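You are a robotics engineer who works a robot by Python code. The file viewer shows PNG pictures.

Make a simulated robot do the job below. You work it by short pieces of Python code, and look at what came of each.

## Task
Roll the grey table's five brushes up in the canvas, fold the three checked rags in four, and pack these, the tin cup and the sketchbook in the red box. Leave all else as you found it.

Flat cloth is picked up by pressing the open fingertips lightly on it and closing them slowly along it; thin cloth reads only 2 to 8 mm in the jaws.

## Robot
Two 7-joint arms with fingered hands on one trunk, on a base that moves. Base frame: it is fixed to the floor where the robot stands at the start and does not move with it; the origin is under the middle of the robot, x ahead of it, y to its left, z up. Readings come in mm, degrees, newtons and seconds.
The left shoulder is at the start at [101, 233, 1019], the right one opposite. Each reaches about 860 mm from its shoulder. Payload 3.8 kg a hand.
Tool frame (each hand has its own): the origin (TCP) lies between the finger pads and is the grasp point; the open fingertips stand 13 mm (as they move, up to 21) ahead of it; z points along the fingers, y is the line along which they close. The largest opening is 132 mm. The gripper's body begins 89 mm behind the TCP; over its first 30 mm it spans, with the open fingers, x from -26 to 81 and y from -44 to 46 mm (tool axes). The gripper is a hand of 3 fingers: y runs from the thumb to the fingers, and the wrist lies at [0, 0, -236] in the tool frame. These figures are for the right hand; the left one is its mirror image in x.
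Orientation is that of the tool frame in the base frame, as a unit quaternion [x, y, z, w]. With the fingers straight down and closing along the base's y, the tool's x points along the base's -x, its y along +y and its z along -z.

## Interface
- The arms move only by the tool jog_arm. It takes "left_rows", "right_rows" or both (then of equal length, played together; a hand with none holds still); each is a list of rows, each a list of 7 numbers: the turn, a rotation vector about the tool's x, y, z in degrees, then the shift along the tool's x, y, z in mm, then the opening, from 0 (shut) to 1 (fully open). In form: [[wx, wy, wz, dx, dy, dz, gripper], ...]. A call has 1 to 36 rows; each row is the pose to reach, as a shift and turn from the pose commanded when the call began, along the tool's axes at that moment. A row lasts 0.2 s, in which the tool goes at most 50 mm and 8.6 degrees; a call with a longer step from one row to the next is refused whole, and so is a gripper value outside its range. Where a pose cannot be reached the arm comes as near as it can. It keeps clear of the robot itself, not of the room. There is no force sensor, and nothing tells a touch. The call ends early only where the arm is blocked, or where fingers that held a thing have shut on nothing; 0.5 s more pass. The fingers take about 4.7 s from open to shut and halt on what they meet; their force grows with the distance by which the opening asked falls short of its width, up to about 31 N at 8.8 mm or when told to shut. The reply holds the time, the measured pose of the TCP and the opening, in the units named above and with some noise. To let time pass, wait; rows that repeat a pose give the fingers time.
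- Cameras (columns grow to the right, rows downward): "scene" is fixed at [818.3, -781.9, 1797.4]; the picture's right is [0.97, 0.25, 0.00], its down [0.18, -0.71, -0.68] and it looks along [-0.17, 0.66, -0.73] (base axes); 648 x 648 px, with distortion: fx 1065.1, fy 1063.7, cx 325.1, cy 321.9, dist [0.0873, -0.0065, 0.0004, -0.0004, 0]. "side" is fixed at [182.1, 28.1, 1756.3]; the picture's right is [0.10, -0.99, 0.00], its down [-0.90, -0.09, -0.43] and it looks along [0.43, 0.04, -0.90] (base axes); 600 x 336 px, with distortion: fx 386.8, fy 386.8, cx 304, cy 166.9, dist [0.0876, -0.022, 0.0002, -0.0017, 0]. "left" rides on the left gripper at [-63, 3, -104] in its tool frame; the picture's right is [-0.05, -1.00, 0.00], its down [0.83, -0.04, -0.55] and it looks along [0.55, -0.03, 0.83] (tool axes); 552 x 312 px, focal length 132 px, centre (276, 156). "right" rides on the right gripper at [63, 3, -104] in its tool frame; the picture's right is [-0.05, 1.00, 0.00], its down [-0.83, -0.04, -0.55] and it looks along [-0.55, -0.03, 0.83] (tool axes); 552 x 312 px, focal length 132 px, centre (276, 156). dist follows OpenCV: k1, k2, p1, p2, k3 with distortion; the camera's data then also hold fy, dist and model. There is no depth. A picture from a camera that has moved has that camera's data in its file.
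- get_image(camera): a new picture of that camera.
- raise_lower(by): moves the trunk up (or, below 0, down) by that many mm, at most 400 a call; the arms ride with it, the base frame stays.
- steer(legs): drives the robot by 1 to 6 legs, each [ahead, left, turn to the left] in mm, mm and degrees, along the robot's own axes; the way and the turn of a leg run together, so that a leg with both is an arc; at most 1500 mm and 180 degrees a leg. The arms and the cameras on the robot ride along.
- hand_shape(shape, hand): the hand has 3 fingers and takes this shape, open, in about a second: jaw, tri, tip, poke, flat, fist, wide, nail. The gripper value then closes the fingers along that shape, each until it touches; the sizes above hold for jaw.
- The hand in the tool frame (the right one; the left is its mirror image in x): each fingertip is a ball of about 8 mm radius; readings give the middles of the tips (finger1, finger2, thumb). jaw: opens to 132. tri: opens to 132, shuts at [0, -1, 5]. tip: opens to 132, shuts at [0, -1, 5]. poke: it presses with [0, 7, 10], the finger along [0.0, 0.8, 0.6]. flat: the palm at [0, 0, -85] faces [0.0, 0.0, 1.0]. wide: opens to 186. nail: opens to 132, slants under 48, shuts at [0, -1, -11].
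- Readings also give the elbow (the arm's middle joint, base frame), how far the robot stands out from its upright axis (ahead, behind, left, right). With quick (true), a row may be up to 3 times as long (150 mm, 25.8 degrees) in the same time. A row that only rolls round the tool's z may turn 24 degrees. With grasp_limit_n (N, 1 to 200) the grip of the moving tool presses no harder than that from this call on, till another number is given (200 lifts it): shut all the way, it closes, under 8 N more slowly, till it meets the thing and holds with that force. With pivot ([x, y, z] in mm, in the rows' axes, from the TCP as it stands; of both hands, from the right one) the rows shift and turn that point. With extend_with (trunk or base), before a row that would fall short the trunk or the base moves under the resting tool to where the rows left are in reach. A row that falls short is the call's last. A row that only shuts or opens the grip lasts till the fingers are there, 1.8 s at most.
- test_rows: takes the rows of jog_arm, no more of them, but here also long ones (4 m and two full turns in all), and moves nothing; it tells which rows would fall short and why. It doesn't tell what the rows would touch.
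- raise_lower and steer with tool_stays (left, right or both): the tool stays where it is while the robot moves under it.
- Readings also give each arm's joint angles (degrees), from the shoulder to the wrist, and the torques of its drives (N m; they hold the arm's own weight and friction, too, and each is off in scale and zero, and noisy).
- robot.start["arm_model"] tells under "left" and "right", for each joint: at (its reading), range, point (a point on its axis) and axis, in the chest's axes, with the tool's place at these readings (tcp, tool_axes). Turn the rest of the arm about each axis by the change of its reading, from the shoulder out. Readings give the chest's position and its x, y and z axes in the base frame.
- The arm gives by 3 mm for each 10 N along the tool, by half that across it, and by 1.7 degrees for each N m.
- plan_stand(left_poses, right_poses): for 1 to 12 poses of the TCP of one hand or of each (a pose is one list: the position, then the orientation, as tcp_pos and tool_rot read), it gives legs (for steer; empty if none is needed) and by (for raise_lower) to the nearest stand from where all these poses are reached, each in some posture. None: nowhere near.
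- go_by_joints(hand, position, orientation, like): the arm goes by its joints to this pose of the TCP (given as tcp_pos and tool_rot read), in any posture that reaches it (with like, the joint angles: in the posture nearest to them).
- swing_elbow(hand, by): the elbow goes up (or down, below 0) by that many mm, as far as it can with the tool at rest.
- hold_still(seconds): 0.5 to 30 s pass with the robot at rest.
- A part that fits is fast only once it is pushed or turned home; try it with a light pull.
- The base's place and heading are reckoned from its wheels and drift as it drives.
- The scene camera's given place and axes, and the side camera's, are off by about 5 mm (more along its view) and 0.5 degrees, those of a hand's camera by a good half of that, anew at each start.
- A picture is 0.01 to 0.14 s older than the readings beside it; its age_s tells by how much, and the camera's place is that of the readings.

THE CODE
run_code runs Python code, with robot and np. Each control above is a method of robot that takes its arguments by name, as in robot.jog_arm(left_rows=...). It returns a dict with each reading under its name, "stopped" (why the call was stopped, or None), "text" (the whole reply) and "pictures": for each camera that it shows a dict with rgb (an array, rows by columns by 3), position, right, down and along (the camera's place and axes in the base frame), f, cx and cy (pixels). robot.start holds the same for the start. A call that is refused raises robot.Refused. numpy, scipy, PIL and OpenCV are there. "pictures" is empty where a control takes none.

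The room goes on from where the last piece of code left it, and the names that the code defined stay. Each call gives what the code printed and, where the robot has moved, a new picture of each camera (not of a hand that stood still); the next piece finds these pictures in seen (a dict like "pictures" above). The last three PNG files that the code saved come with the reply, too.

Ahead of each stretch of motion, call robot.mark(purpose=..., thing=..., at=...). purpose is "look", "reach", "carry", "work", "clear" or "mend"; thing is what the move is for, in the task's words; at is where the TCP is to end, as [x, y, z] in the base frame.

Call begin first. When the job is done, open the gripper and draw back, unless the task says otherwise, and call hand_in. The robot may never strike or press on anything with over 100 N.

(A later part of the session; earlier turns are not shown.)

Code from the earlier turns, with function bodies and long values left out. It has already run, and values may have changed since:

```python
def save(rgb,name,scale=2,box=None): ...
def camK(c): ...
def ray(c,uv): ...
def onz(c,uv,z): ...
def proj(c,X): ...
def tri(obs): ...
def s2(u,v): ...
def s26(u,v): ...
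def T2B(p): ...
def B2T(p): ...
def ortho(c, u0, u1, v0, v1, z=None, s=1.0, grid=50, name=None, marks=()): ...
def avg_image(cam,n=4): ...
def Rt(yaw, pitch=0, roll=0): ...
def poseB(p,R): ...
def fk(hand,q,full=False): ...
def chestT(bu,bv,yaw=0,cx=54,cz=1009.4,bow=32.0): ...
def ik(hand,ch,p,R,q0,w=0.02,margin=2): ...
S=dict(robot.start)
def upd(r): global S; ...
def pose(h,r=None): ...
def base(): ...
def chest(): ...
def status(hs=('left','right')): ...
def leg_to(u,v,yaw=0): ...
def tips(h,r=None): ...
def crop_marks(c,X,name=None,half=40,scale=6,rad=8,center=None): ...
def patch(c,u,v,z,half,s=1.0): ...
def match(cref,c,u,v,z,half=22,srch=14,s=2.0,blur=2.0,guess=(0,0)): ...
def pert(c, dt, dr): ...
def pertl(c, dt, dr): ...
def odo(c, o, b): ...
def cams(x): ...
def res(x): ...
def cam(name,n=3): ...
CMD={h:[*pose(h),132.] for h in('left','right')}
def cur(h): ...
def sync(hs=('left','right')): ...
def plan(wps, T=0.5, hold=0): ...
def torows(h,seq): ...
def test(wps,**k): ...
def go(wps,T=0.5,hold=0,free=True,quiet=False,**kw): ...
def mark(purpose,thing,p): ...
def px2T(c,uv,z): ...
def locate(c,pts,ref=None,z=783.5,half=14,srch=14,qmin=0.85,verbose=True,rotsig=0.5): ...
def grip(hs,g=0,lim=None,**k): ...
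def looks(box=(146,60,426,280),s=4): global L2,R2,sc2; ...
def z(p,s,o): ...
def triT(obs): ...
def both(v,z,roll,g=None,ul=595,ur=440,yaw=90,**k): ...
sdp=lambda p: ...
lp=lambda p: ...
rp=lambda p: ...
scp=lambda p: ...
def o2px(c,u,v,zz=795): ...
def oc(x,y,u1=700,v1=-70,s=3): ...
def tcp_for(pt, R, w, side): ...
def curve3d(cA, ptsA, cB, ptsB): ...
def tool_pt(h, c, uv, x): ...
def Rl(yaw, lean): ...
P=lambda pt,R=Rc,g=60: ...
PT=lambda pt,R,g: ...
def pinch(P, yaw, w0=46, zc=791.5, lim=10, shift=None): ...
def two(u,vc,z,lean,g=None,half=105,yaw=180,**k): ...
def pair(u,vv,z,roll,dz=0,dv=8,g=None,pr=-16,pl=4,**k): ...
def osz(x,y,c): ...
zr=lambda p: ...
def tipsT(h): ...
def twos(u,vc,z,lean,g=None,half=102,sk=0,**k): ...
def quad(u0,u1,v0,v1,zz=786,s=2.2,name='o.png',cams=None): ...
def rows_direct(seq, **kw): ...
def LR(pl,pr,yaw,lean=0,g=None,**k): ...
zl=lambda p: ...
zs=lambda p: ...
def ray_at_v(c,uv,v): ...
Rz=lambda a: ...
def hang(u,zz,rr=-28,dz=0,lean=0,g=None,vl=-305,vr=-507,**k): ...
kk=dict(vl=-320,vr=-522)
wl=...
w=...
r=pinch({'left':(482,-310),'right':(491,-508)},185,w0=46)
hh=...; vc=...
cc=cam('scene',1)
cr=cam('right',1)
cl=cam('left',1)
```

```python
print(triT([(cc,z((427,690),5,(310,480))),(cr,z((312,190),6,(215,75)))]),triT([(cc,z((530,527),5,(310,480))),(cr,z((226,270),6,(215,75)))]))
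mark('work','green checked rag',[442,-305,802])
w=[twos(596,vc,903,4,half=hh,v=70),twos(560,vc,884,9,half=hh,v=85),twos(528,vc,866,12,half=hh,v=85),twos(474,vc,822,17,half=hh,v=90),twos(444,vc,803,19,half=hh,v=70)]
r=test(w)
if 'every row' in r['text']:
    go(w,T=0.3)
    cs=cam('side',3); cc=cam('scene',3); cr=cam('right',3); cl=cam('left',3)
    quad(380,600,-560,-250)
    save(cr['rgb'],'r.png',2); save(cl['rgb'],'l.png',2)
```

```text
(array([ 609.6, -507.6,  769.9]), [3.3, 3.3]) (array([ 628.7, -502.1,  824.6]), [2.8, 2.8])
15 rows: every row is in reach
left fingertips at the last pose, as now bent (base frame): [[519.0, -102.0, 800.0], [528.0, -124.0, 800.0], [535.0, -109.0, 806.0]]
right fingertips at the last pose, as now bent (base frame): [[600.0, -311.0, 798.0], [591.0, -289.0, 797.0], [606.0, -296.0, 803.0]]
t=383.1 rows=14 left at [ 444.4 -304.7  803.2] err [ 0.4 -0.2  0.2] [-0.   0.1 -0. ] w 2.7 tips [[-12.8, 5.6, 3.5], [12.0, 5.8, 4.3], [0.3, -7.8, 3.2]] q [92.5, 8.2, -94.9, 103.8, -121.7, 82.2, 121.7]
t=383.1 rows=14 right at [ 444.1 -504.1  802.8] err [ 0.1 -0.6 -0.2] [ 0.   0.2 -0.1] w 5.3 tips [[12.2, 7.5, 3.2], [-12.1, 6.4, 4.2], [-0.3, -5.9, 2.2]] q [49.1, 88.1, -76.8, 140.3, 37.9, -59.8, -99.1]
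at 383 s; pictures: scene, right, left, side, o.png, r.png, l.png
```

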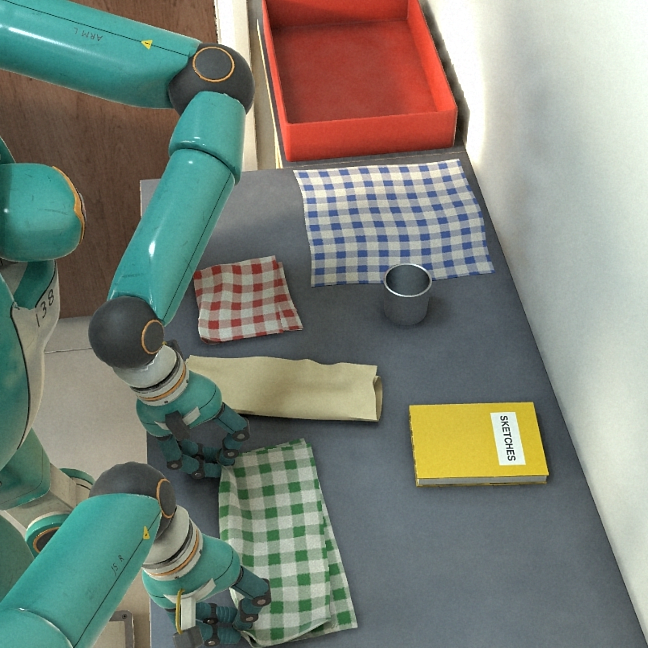

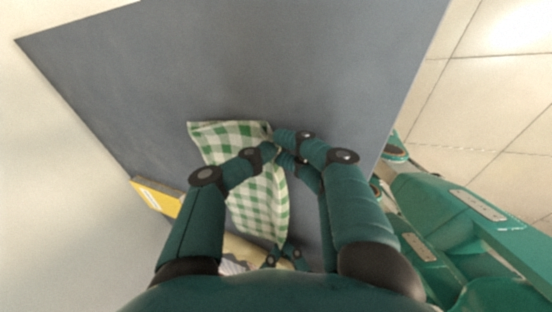

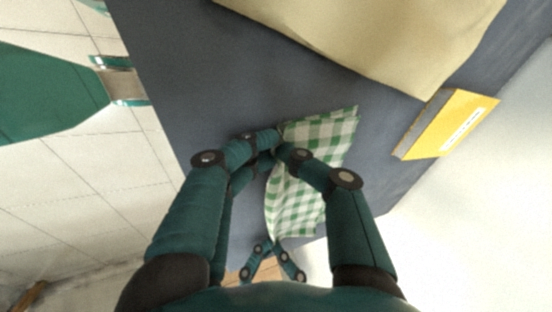

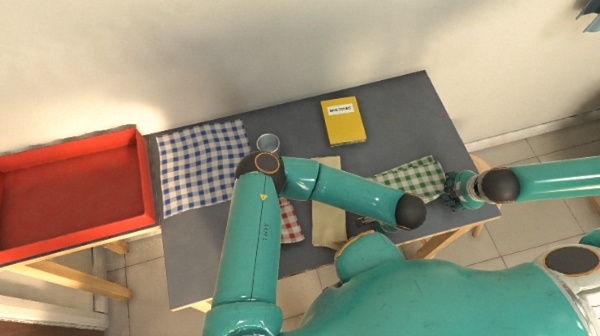

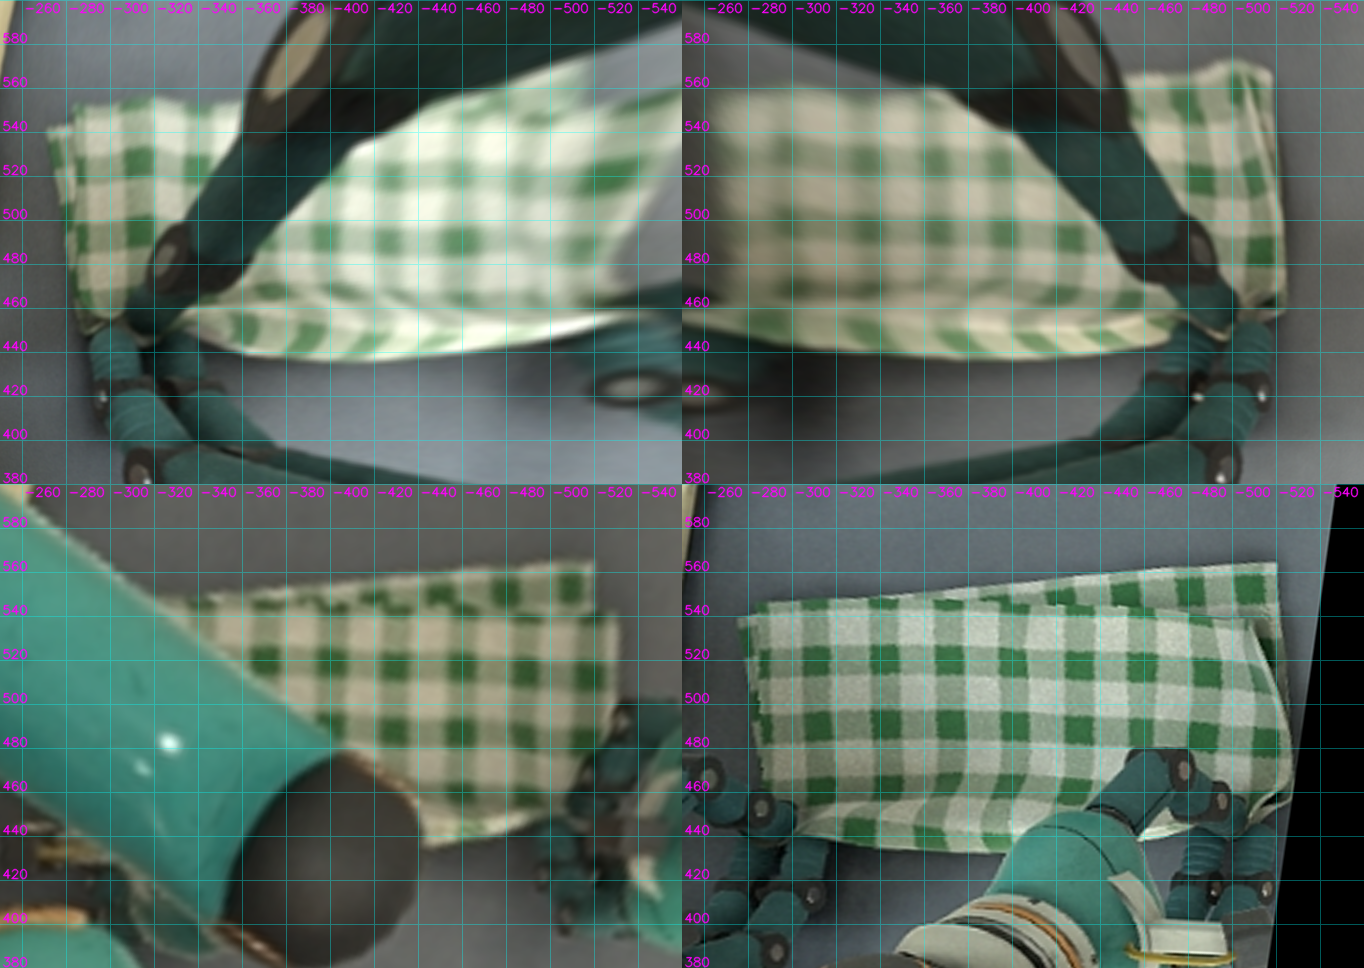

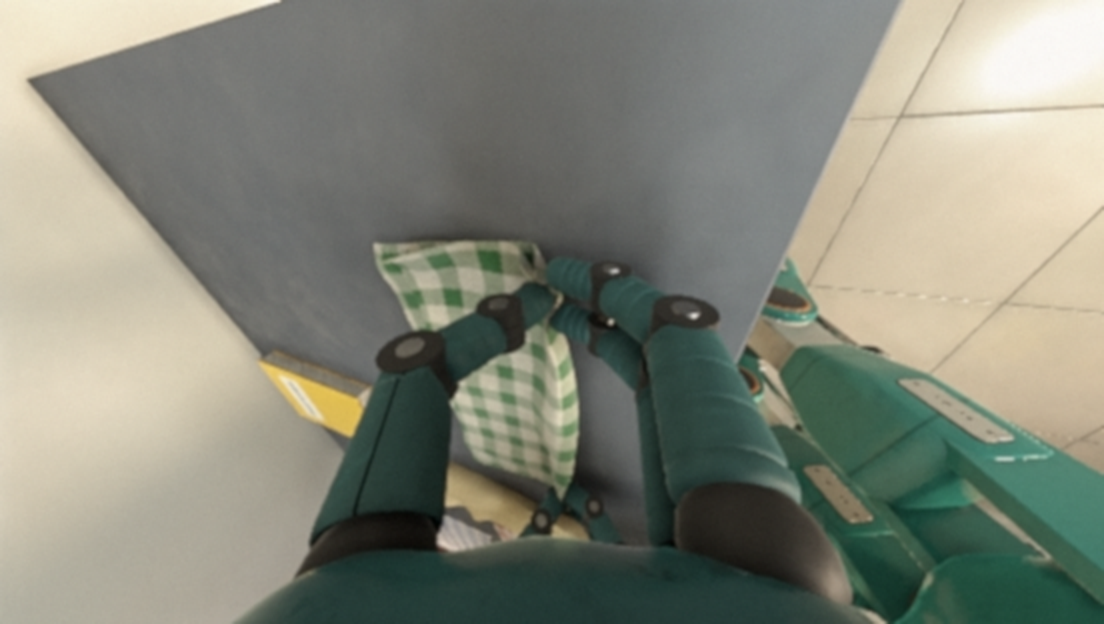

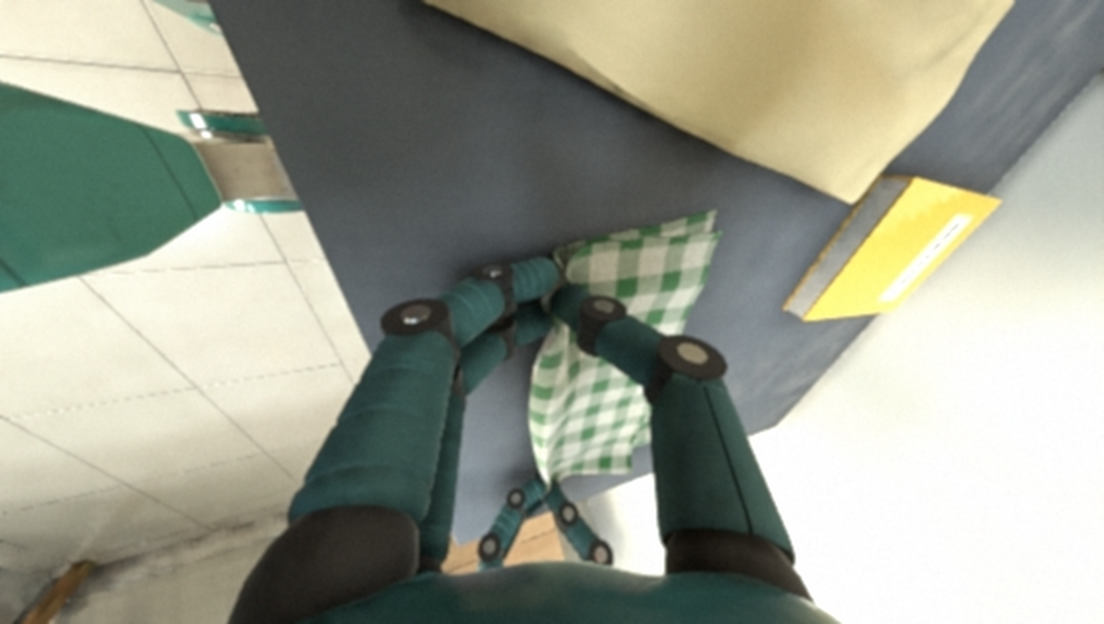

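```python
mark('clear','green checked rag',[450,-402,838])
for h in('left','right'): CMD[h][2]=float(S[h+'_grip_width'])
w=[twos(442,vc,802,16,24,half=hh,t=0.7),twos(420,vc,806,8,34,half=hh,t=0.45),twos(420,vc,842,2,40,half=hh,t=0.35),
   {'left':([500,-280,860],Rt(135,2),38),'right':([436,-455,850],Rt(135),46)},{'left':([545,-270,865],Rt(96,4),36),'right':([450,-402,838],Rl(92,-1.5),46)}]
r=test(w)
if 'every row' in r['text']:
    go(w,T=0.3)
    cs=cam('side',3); cc=cam('scene',3); cr=cam('right',3); cl=cam('left',3)
    quad(380,600,-560,-250)
```

```text
21 rows: every row is in reach
left fingertips at the last pose, as now bent (base frame): [[616.0, -31.0, 863.0], [595.0, -42.0, 865.0], [612.0, -48.0, 865.0]]
right fingertips at the last pose, as now bent (base frame): [[554.0, -200.0, 835.0], [576.0, -190.0, 834.0], [570.0, -207.0, 836.0]]
t=387.6 rows=20 left at [ 545.5 -270.   865.4] err [0.5 0.  0.4] [-0.1 -0.   0.1] w 37.6 tips [[-12.7, 26.2, 5.0], [11.9, 26.1, 5.0], [0.0, -26.6, 4.1]] q [93.9, 20.1, -82.0, 81.8, -89.7, 80.6, -3.0]
t=387.6 rows=20 right at [ 449.7 -402.   838.1] err [-0.3  0.   0.1] [-0.1  0.2 -0.1] w 44.5 tips [[12.4, 31.3, 4.8], [-12.2, 29.9, 5.8], [0.7, -31.8, 4.4]] q [63.6, 68.4, -69.8, 131.6, 72.3, -79.8, -14.9]
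at 388 s; pictures: scene, right, left, side, o.png
```

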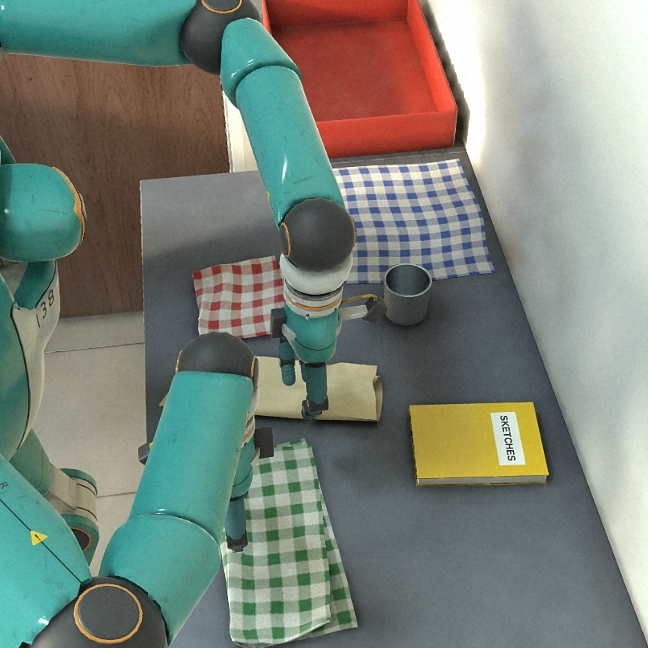

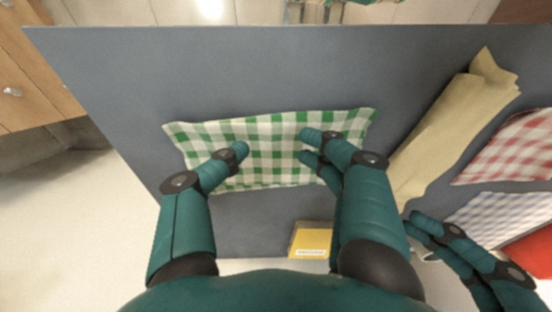

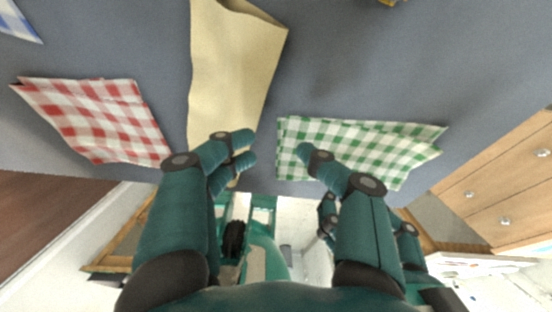

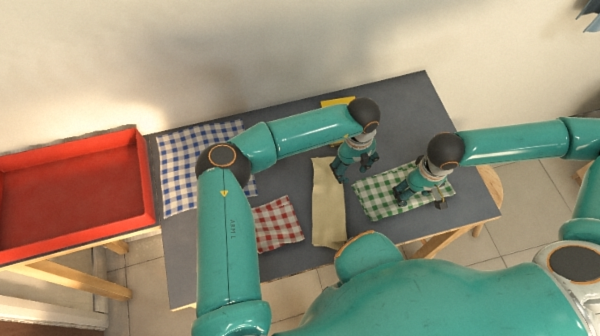

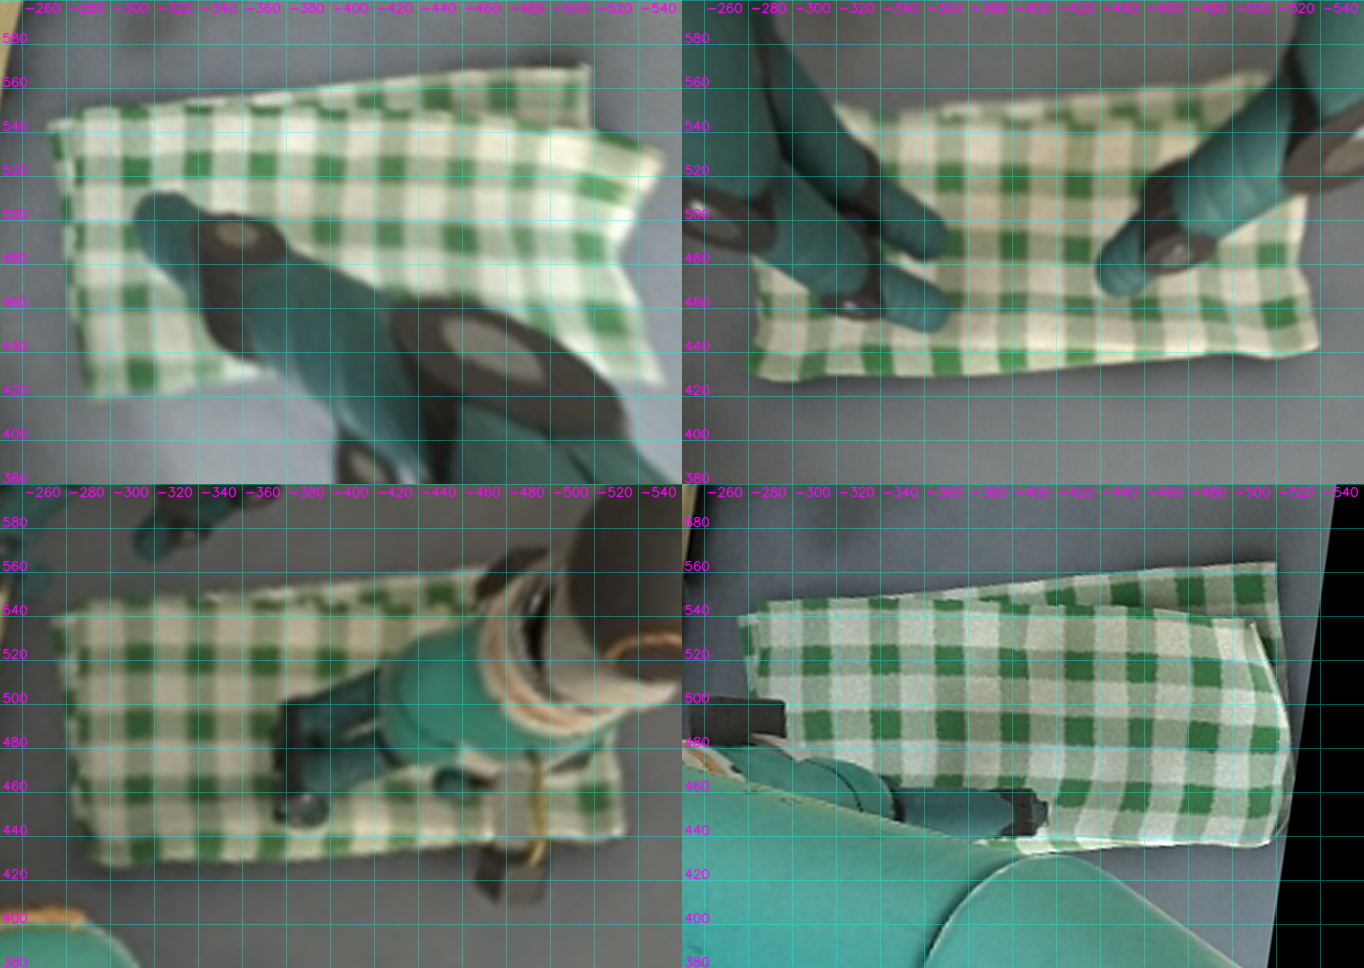

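```python
mark('reach','green checked rag',[455,-404,794])
go([{'right':([455,-404,805],Rl(92,-1.5),46),'v':110}],T=0.2,quiet=True)
r=pinch({'right':(455,-404)},92,w0=46,zc=793)
mark('reach','green checked rag',[530,-401,835])
w=[{'right':([455,-404,802],Rt(92,-18,0),None),'left':([540,-330,858],Rt(95,4),36),'t':0.5},{'left':([531,-400,838],Rl(94,-1.5),36),'v':120}]
r=test(w)
if 'every row' in r['text'] and S['right_grip_width']>5:
    go(w,T=0.3)
cs=cam('side',3); cc=cam('scene',3); cr=cam('right',3); cl=cam('left',3)
quad(380,600,-560,-250)
save(cl['rgb'],'l.png',2)
```

```text
t=389.6 rows=3 right at [ 455.6 -403.4  795.8] err [0.6 0.6 2.8] [-0.1 -0.4 -0.1] w 45.0 tips [[11.8, 29.1, 4.7], [-11.9, 29.4, 5.0], [0.7, -31.8, 4.4]] q [59.7, 65.5, -72.5, 127.2, 65.9, -76.6, -16.4]
t=391.5 rows=7 right at [ 455.4 -403.9  793.8] err [0.4 0.1 0.8] [ 0.2 -0.1 -0.1] w 15.4 tips [[11.4, 11.0, 3.4], [-11.7, 11.8, 4.1], [-0.1, -10.5, 1.6]] q [58.6, 66.9, -71.8, 126.9, 67.1, -73.8, -18.5]
t=392.2 rows=1 right at [ 455.3 -404.   794.1] err [ 0.3 -0.   1.1] [ 0.2 -0.1 -0.1] w 10.8 tips [[11.9, 8.8, 3.7], [-11.3, 10.7, 4.2], [0.3, -10.5, 1.9]] q [58.6, 67.0, -71.8, 126.9, 67.1, -73.8, -18.5]
8 rows: every row is in reach
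left fingertips at the last pose, as now bent (base frame): [[643.0, -139.0, 837.0], [622.0, -149.0, 837.0], [656.0, -192.0, 836.0]]
right fingertips at the last pose, as now bent (base frame): [[561.0, -198.0, 794.0], [580.0, -186.0, 802.0], [578.0, -210.0, 800.0]]
t=394.2 rows=7 left at [ 530.5 -400.1  838.3] err [-0.5 -0.1  0.3] [-0.  -0.2 -0.2] w 37.4 tips [[-12.7, 26.2, 5.0], [11.9, 26.1, 5.0], [0.0, -26.6, 4.1]] q [98.2, -6.9, -83.7, 51.0, -91.7, 79.5, -8.0]
t=394.2 rows=7 right at [ 455.5 -403.9  801.8] err [ 0.5  0.1 -0.2] [ 0.1 -0.2 -0. ] w 5.5 tips [[11.9, 7.3, 4.5], [-11.8, 9.8, 4.8], [-0.1, -7.7, 1.8]] q [53.9, 66.8, -74.6, 139.6, 38.6, -79.8, -3.1]
at 394 s; pictures: scene, right, left, side, o.png, l.png
```

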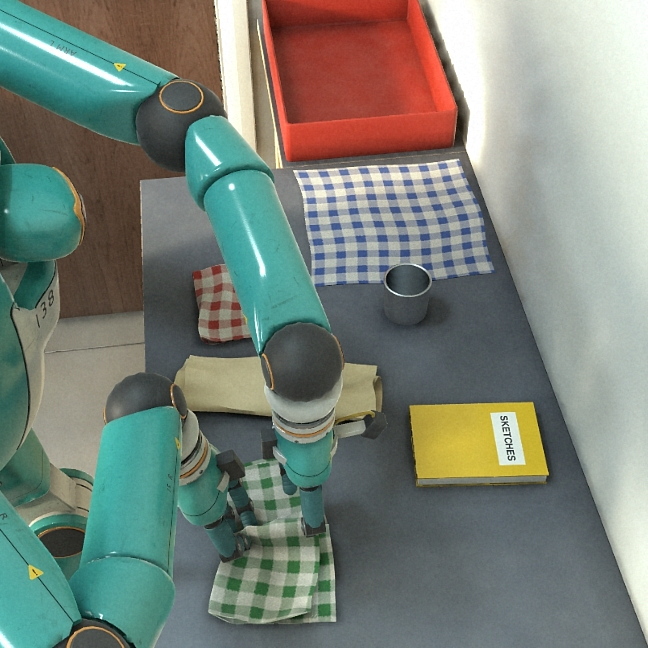

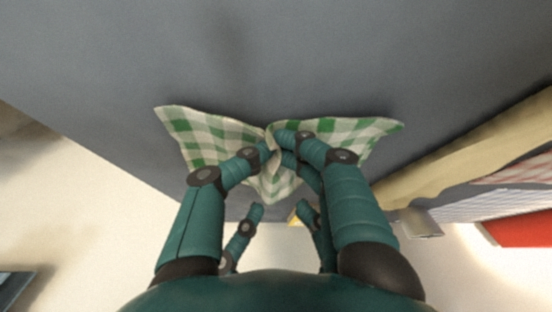

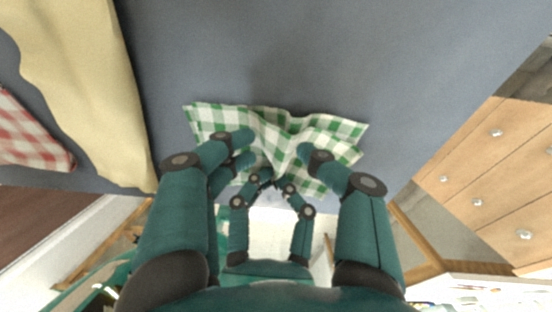

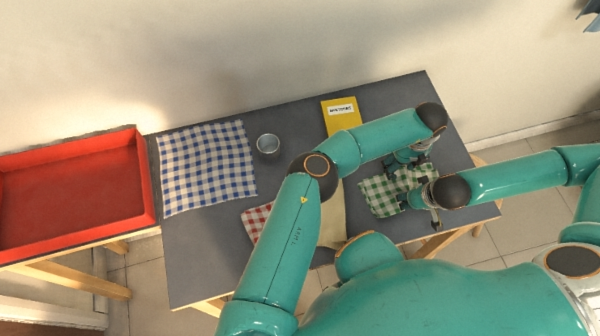

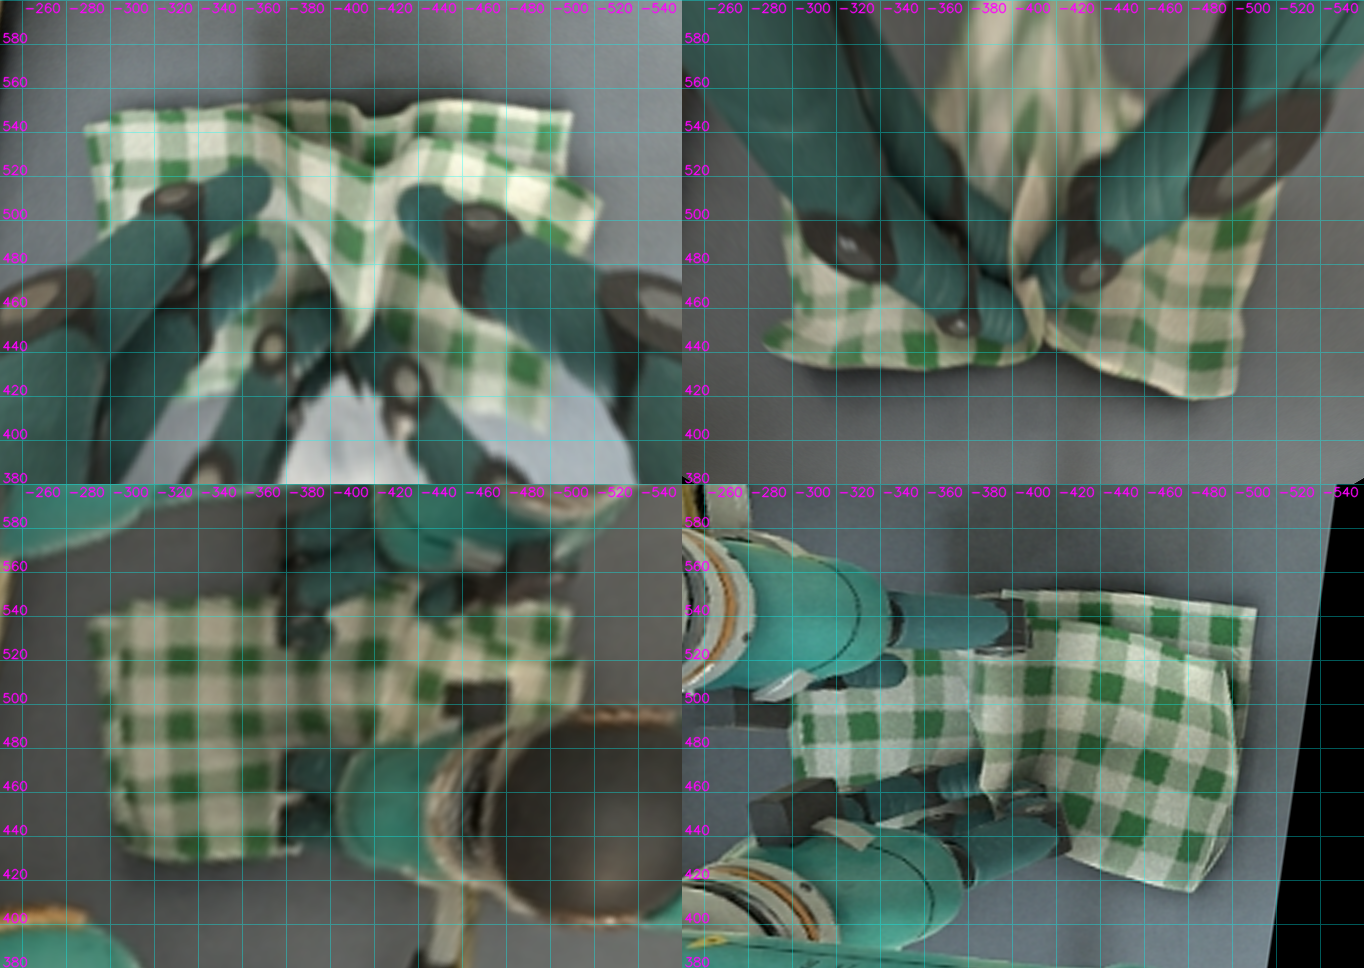

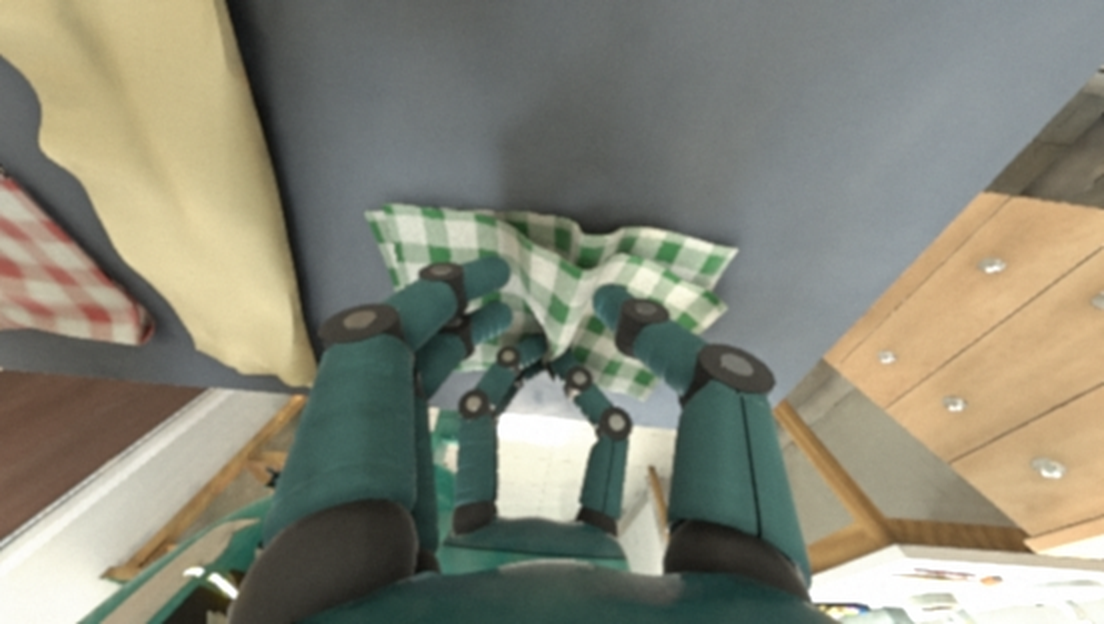

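```python
mark('reach','green checked rag',[527,-404,794])
go([{'left':([527,-404,806],Rl(93,-1.5),40),'v':100}],T=0.2,quiet=True)
r=pinch({'left':(527,-404)},93,w0=40,zc=792.5)
cl=cam('left',3); cr=cam('right',3)
save(cl['rgb'],'l.png',5,(160,70,400,230)); save(cr['rgb'],'r.png',4,(140,80,420,230))
```

```text
t=396.4 rows=3 left at [ 527.  -404.9  795.8] err [-0.  -0.9  3.3] [-0.4 -0.3 -0. ] w 40.7 tips [[-11.9, 29.3, 4.8], [12.5, 28.1, 5.0], [0.6, -28.0, 3.3]] q [94.3, -10.9, -86.3, 44.8, -93.3, 75.9, -11.2]
t=398.1 rows=6 left at [ 527.  -403.9  794.2] err [-0.   0.1  1.7] [-0.1  0.1  0.1] w 15.0 tips [[-11.5, 12.9, 2.0], [12.0, 10.6, 3.7], [0.1, -10.0, 0.8]] q [94.8, -13.7, -86.6, 39.8, -92.7, 77.8, -13.3]
t=398.8 rows=1 left at [ 526.9 -403.8  794.7] err [-0.1  0.2  2.2] [-0.1  0.1  0.1] w 11.0 tips [[-11.8, 10.7, 4.3], [11.4, 9.6, 4.2], [0.4, -9.1, 2.1]] q [94.8, -13.6, -86.5, 39.9, -92.7, 77.9, -13.3]
at 399 s; pictures: scene, left, side, l.png, r.png
```

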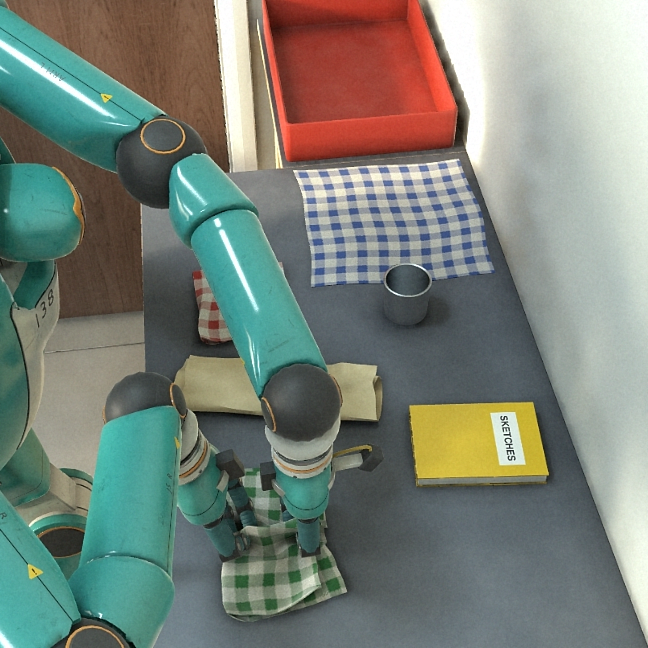

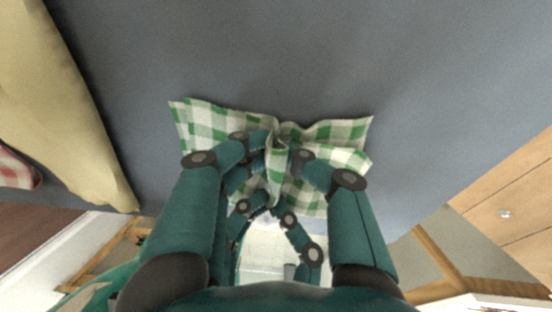

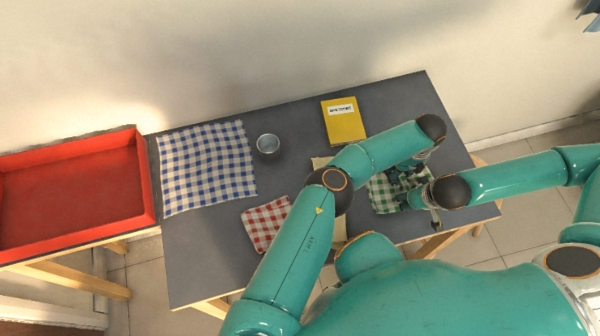

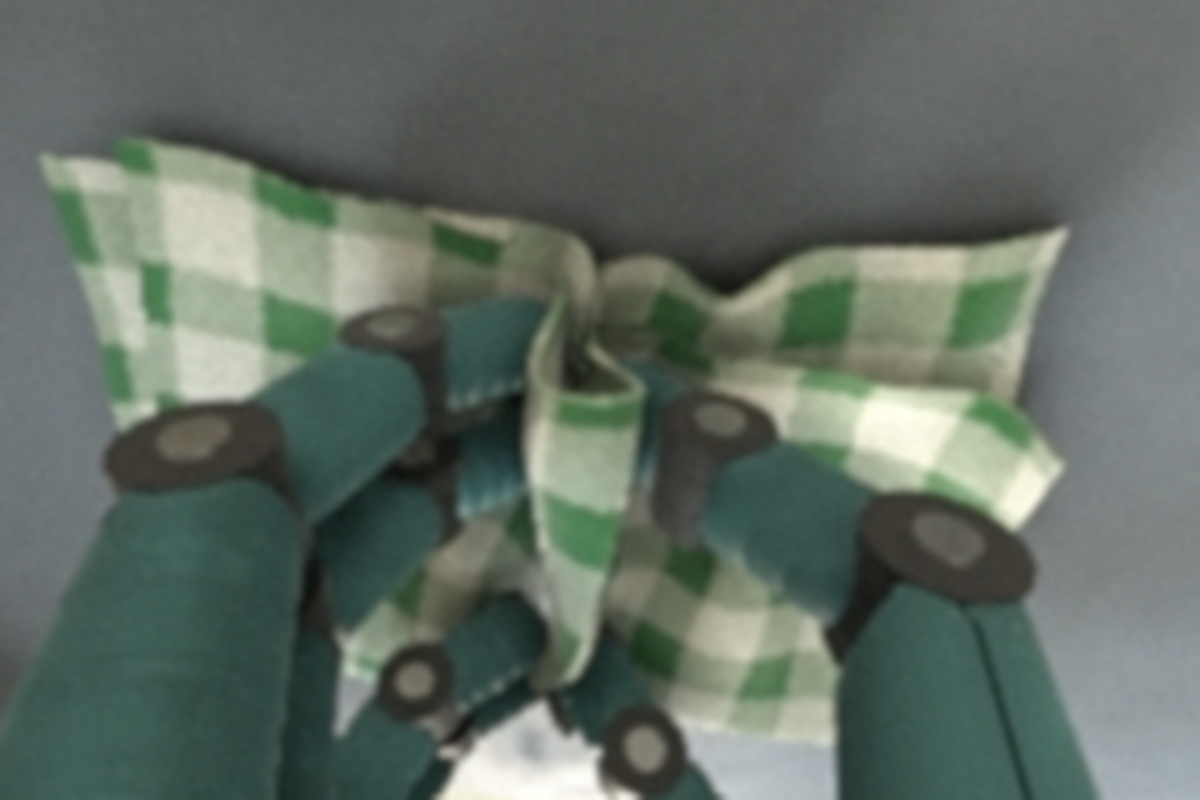

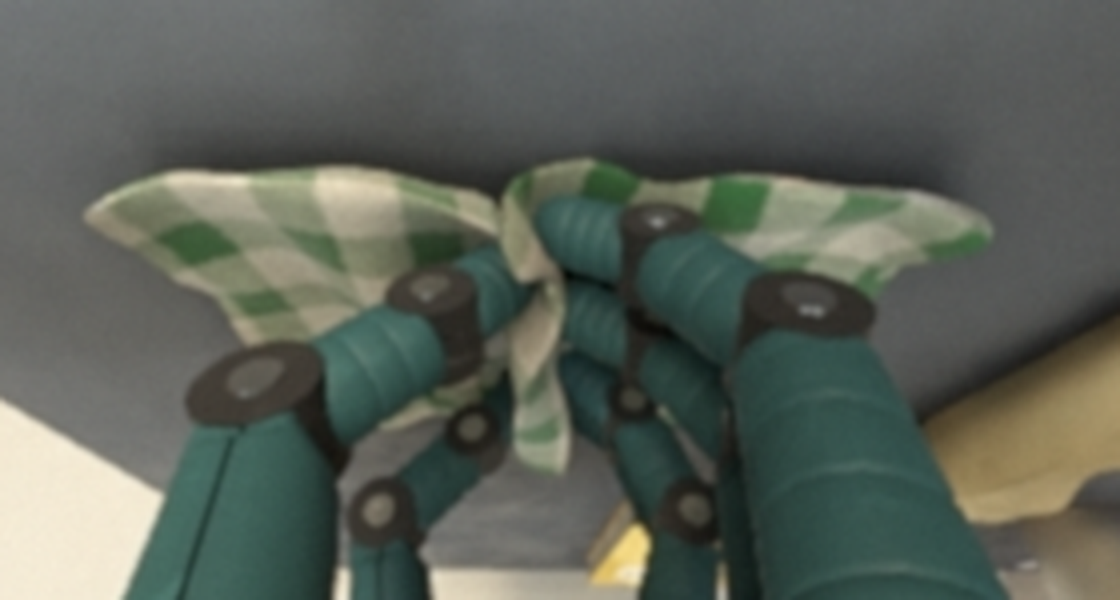

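```python
def pr2(u,vv,zz,roll,dz=-8,du=73,dv=0,g=None,pr=-16,pl=5,**k): return {'right':([u,vv,zz],Rt(92,pr,roll),g),'left':([u+du,vv+dv,zz+dz],Rt(93,pl,roll),g),**k}
w=[pr2(455,-405,850,0,v=110),pr2(455,-425,938,0,v=140)]
wl=[pr2(455,-432,908,0,v=70),pr2(455,-398,888,2,v=85),pr2(455,-366,866,5,v=85),pr2(455,-322,824,9,dz=-5,v=85),pr2(455,-298,806,10,dz=-2,v=70)]
r=test(w+wl)
if 'every row' in r['text']:
    mark('work','green checked rag',[455,-425,938])
    go(w,T=0.4)
    cs=cam('side',1); cc=cam('scene',1); cr=cam('right',1); cl=cam('left',1)
    save(cr['rgb'],'r.png',6,(215,55,345,225)); save(cl['rgb'],'l.png',6,(215,75,345,245)); save(cc['rgb'],'sc.png',5,(190,440,360,620))
```

```text
21 rows: right hand would fall short: row 5, 6, 7, 8, 9, 10, 11 (row 5: joint 4, 6 at its end (1 is at the shoulder); short by 8.0 mm and 0.0 degrees; another posture of the arm reaches the last pose; with extend_with the robot looks for a place from which the rows are in reach)
left fingertips at the last pose, as now bent (base frame): [[609.0, -60.0, 800.0], [588.0, -71.0, 802.0], [607.0, -82.0, 807.0]]
right fingertips at the last pose, as now bent (base frame): [[522.0, -102.0, 798.0], [541.0, -89.0, 803.0], [537.0, -111.0, 806.0]]
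at 399 s; pictures: scene, side
```

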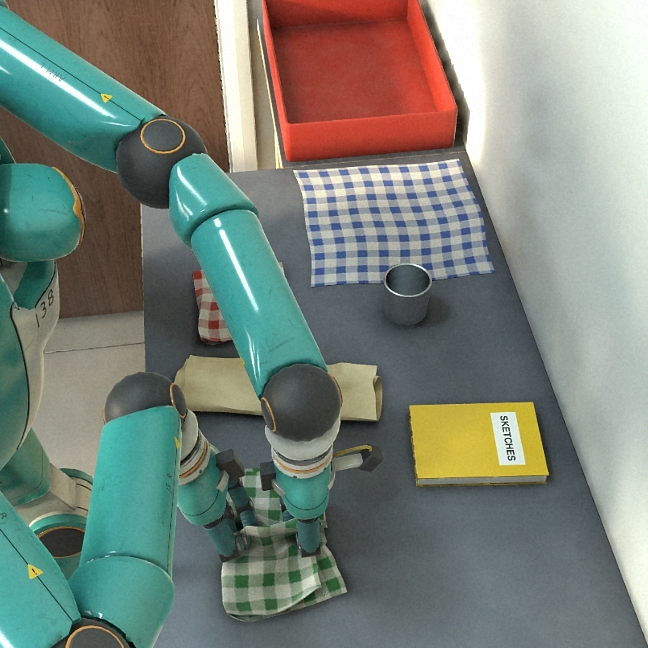

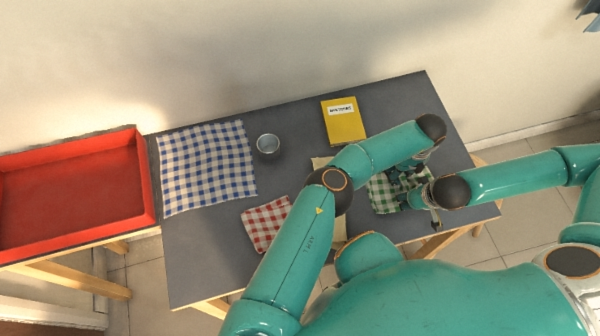

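```python
for (u_,pr_,pl_,v_) in [(465,-12,8,-420),(470,-12,8,-415),(470,-10,9,-410)]:
    kw=dict(pr=pr_,pl=pl_)
    w=[pr2((455+u_)/2,-405,850,0,v=110,pr=(pr_-18)/2,pl=pl_/2),pr2(u_,v_,936,2,v=140,**kw)]
    wl=[pr2(u_,v_-6,908,2,v=70,**kw),pr2(u_,v_+28,888,4,v=85,**kw),pr2(u_,v_+58,866,6,v=85,**kw),pr2(u_,v_+100,824,9,dz=-5,v=85,**kw),pr2(u_,v_+122,806,10,dz=-2,v=70,**kw)]
    r=test(w+wl)
    if 'every row' in r['text']: break
print(u_,pr_,pl_,v_)
if 'every row' in r['text']:
    mark('work','green checked rag',[u_,v_,936])
    go(w,T=0.4)
    cs=cam('side',1); cc=cam('scene',1); cr=cam('right',1); cl=cam('left',1)
    save(cr['rgb'],'r.png',6,(215,55,345,225)); save(cl['rgb'],'l.png',6,(215,75,345,245)); save(cc['rgb'],'sc.png',5,(190,440,360,620))
```

```text
20 rows: every row is in reach
left fingertips at the last pose, as now bent (base frame): [[618.0, -56.0, 799.0], [597.0, -67.0, 803.0], [616.0, -78.0, 807.0]]
right fingertips at the last pose, as now bent (base frame): [[530.0, -99.0, 799.0], [551.0, -86.0, 802.0], [546.0, -107.0, 806.0]]
465 -12 8 -420
t=400.9 rows=8 left at [ 537.2 -420.1  927.8] err [-0.8 -0.1 -0.2] [ 0.2 -0.  -0.2] w 7.8 tips [[-11.9, 10.1, 4.0], [11.5, 8.9, 5.6], [0.1, -9.0, 1.7]] q [105.7, -8.7, -74.2, 38.1, -81.9, 88.4, -19.4]
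t=400.9 rows=8 right at [ 464.6 -420.3  936. ] err [-0.4 -0.3  0. ] [-0.1 -0.2  0.3] w 5.3 tips [[11.9, 7.3, 4.5], [-11.8, 9.8, 4.8], [-0.1, -7.7, 1.8]] q [71.9, 76.7, -62.2, 143.1, 74.7, -86.5, -9.7]
at 401 s; pictures: scene, right, left, side, r.png, l.png, sc.png
```

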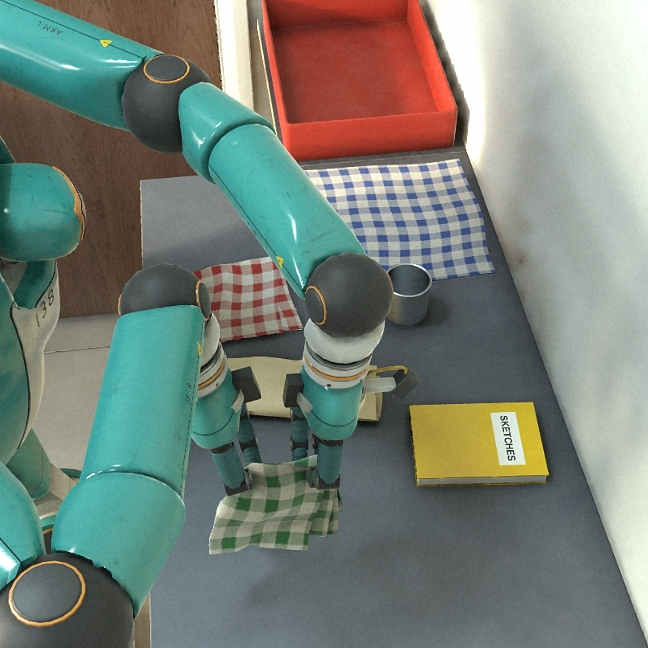

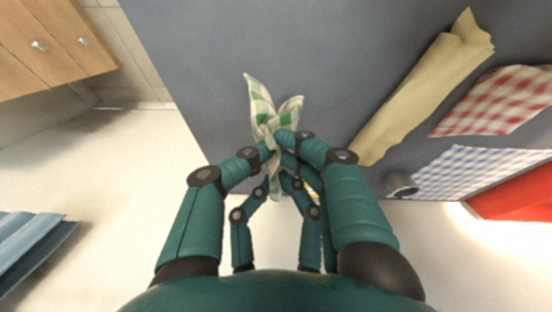

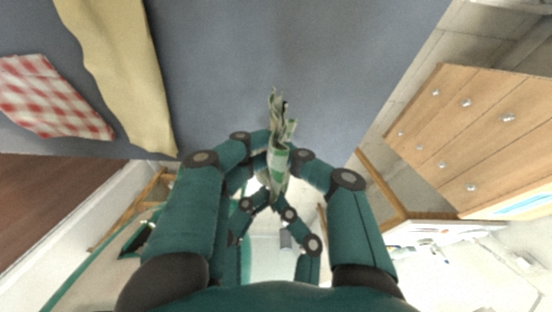

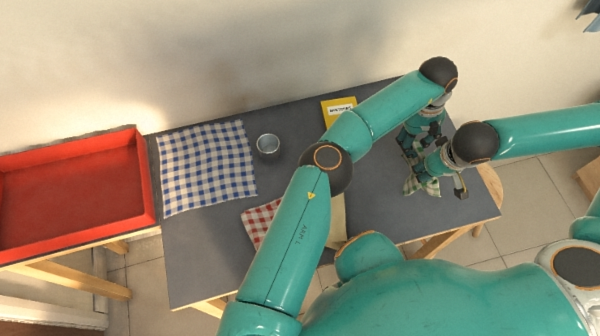

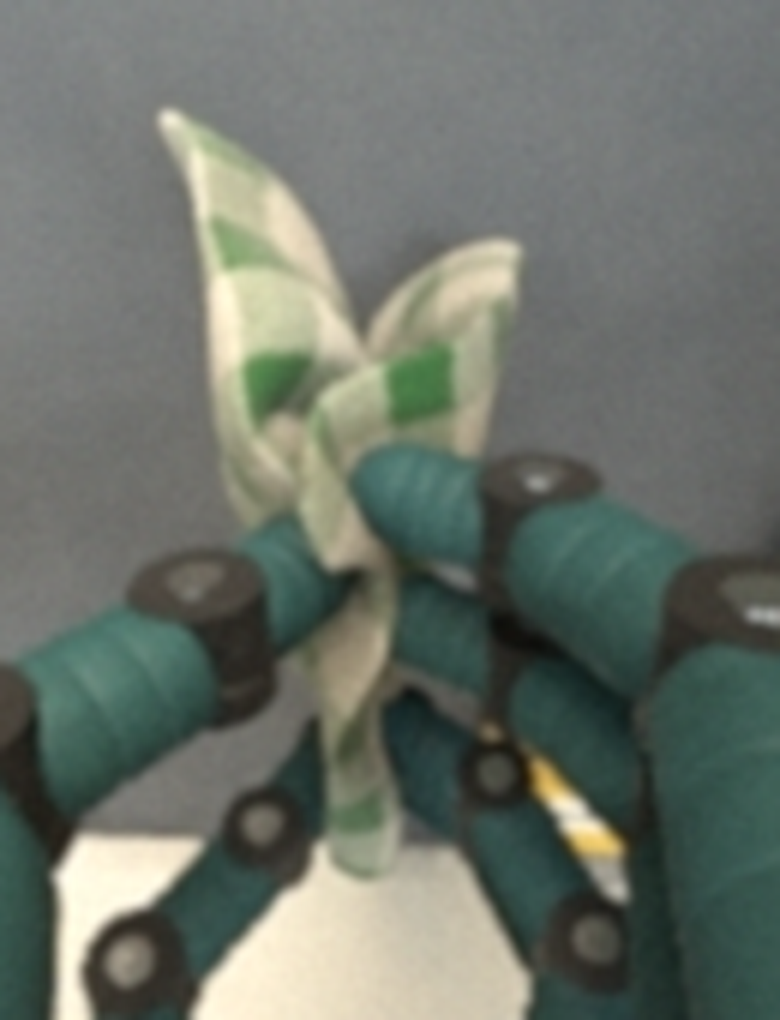

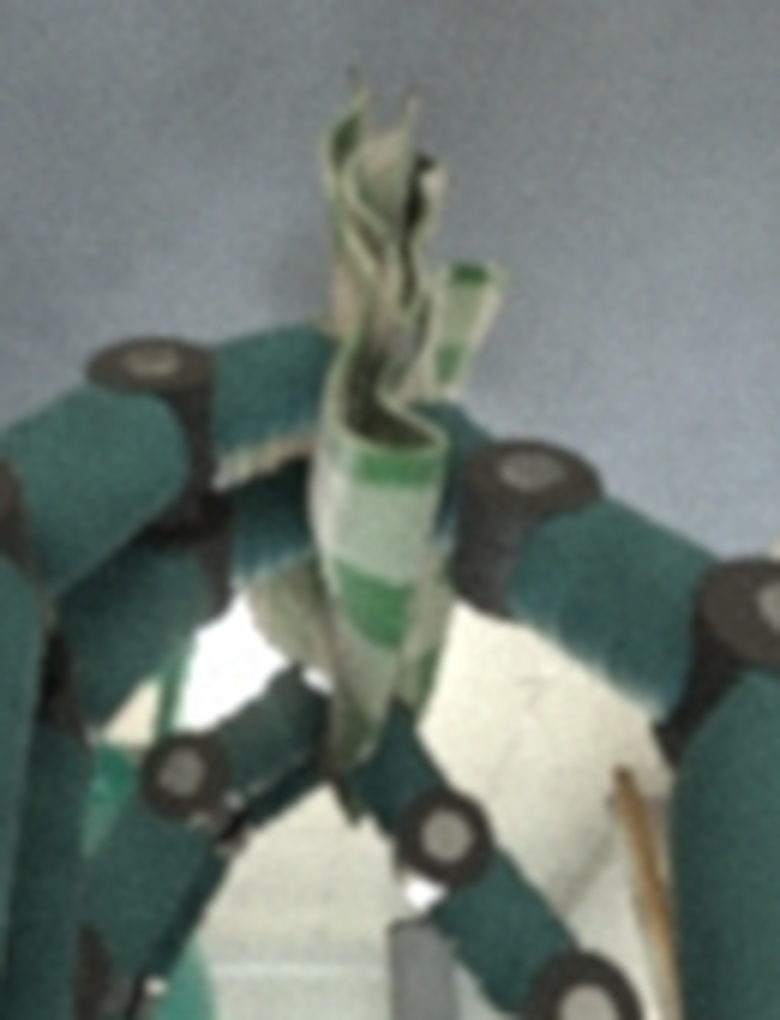

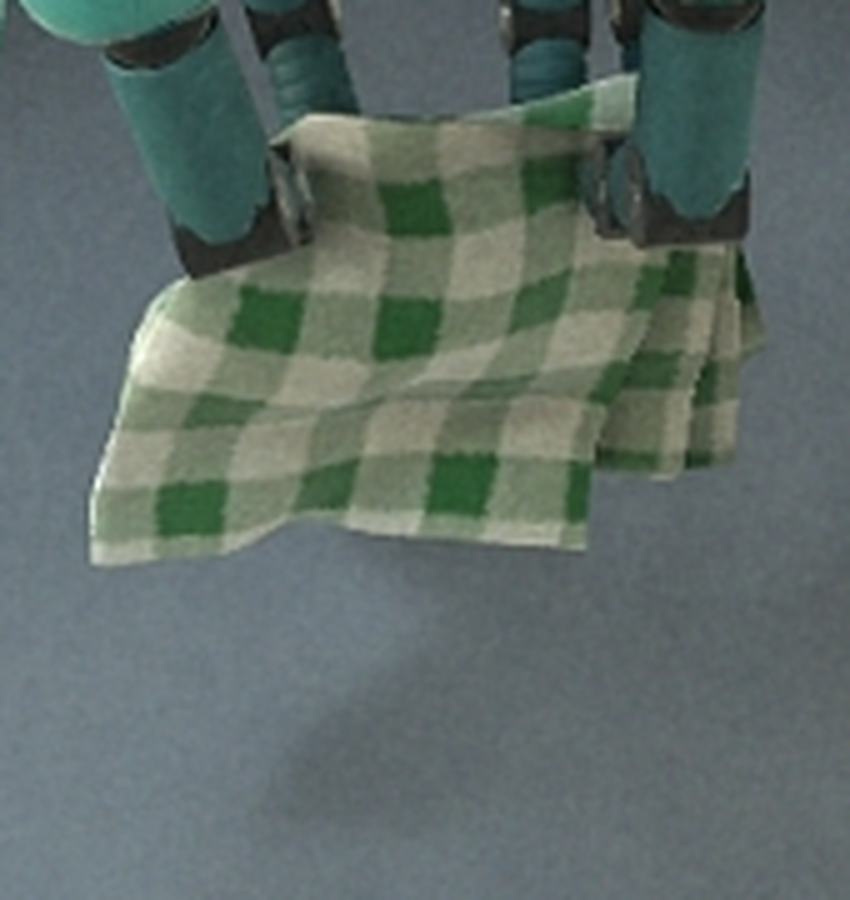

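```python
cs=cam('side',3); cr=cam('right',2); cc=cam('scene',2); cl=cam('left',2)
save(cs['rgb'],'s.png',14,(390,140,455,205))
zr=lambda p:z(p,6,(215,55))
print('R near',triT([(cc,z((92,565),5,(190,440))),(cr,zr((165,112)))]))
print('L near',triT([(cs,(405.5,194.5)),(cr,zr((520,245)))]))
print('R near',triT([(cs,(440,197)),(cr,zr((165,112)))]))
print('R top far',triT([(cc,z((587,548),5,(190,440))),(cl,z((500,265),6,(215,75)))]))
print('far',triT([(cc,z((680,477),5,(190,440))),(cl,z((413,95),6,(215,75)))]),triT([(cc,z((735,465),5,(190,440))),(cl,z((357,68),6,(215,75)))]))
```

```text
R near (array([ 421.9, -459. ,  861.1]), [0.3, 0.3])
L near (array([ 457.2, -387.8,  832.2]), [1.0, 1.0])
R near (array([ 426.1, -464.2,  841.6]), [0.2, 0.2])
R top far (array([ 523.6, -456. ,  836.4]), [2.3, 2.3])
far (array([ 550.5, -429.3,  812.2]), [6.5, 6.5]) (array([ 558.2, -417.8,  801.1]), [0.3, 0.3])
at 403 s; pictures: s.png
```

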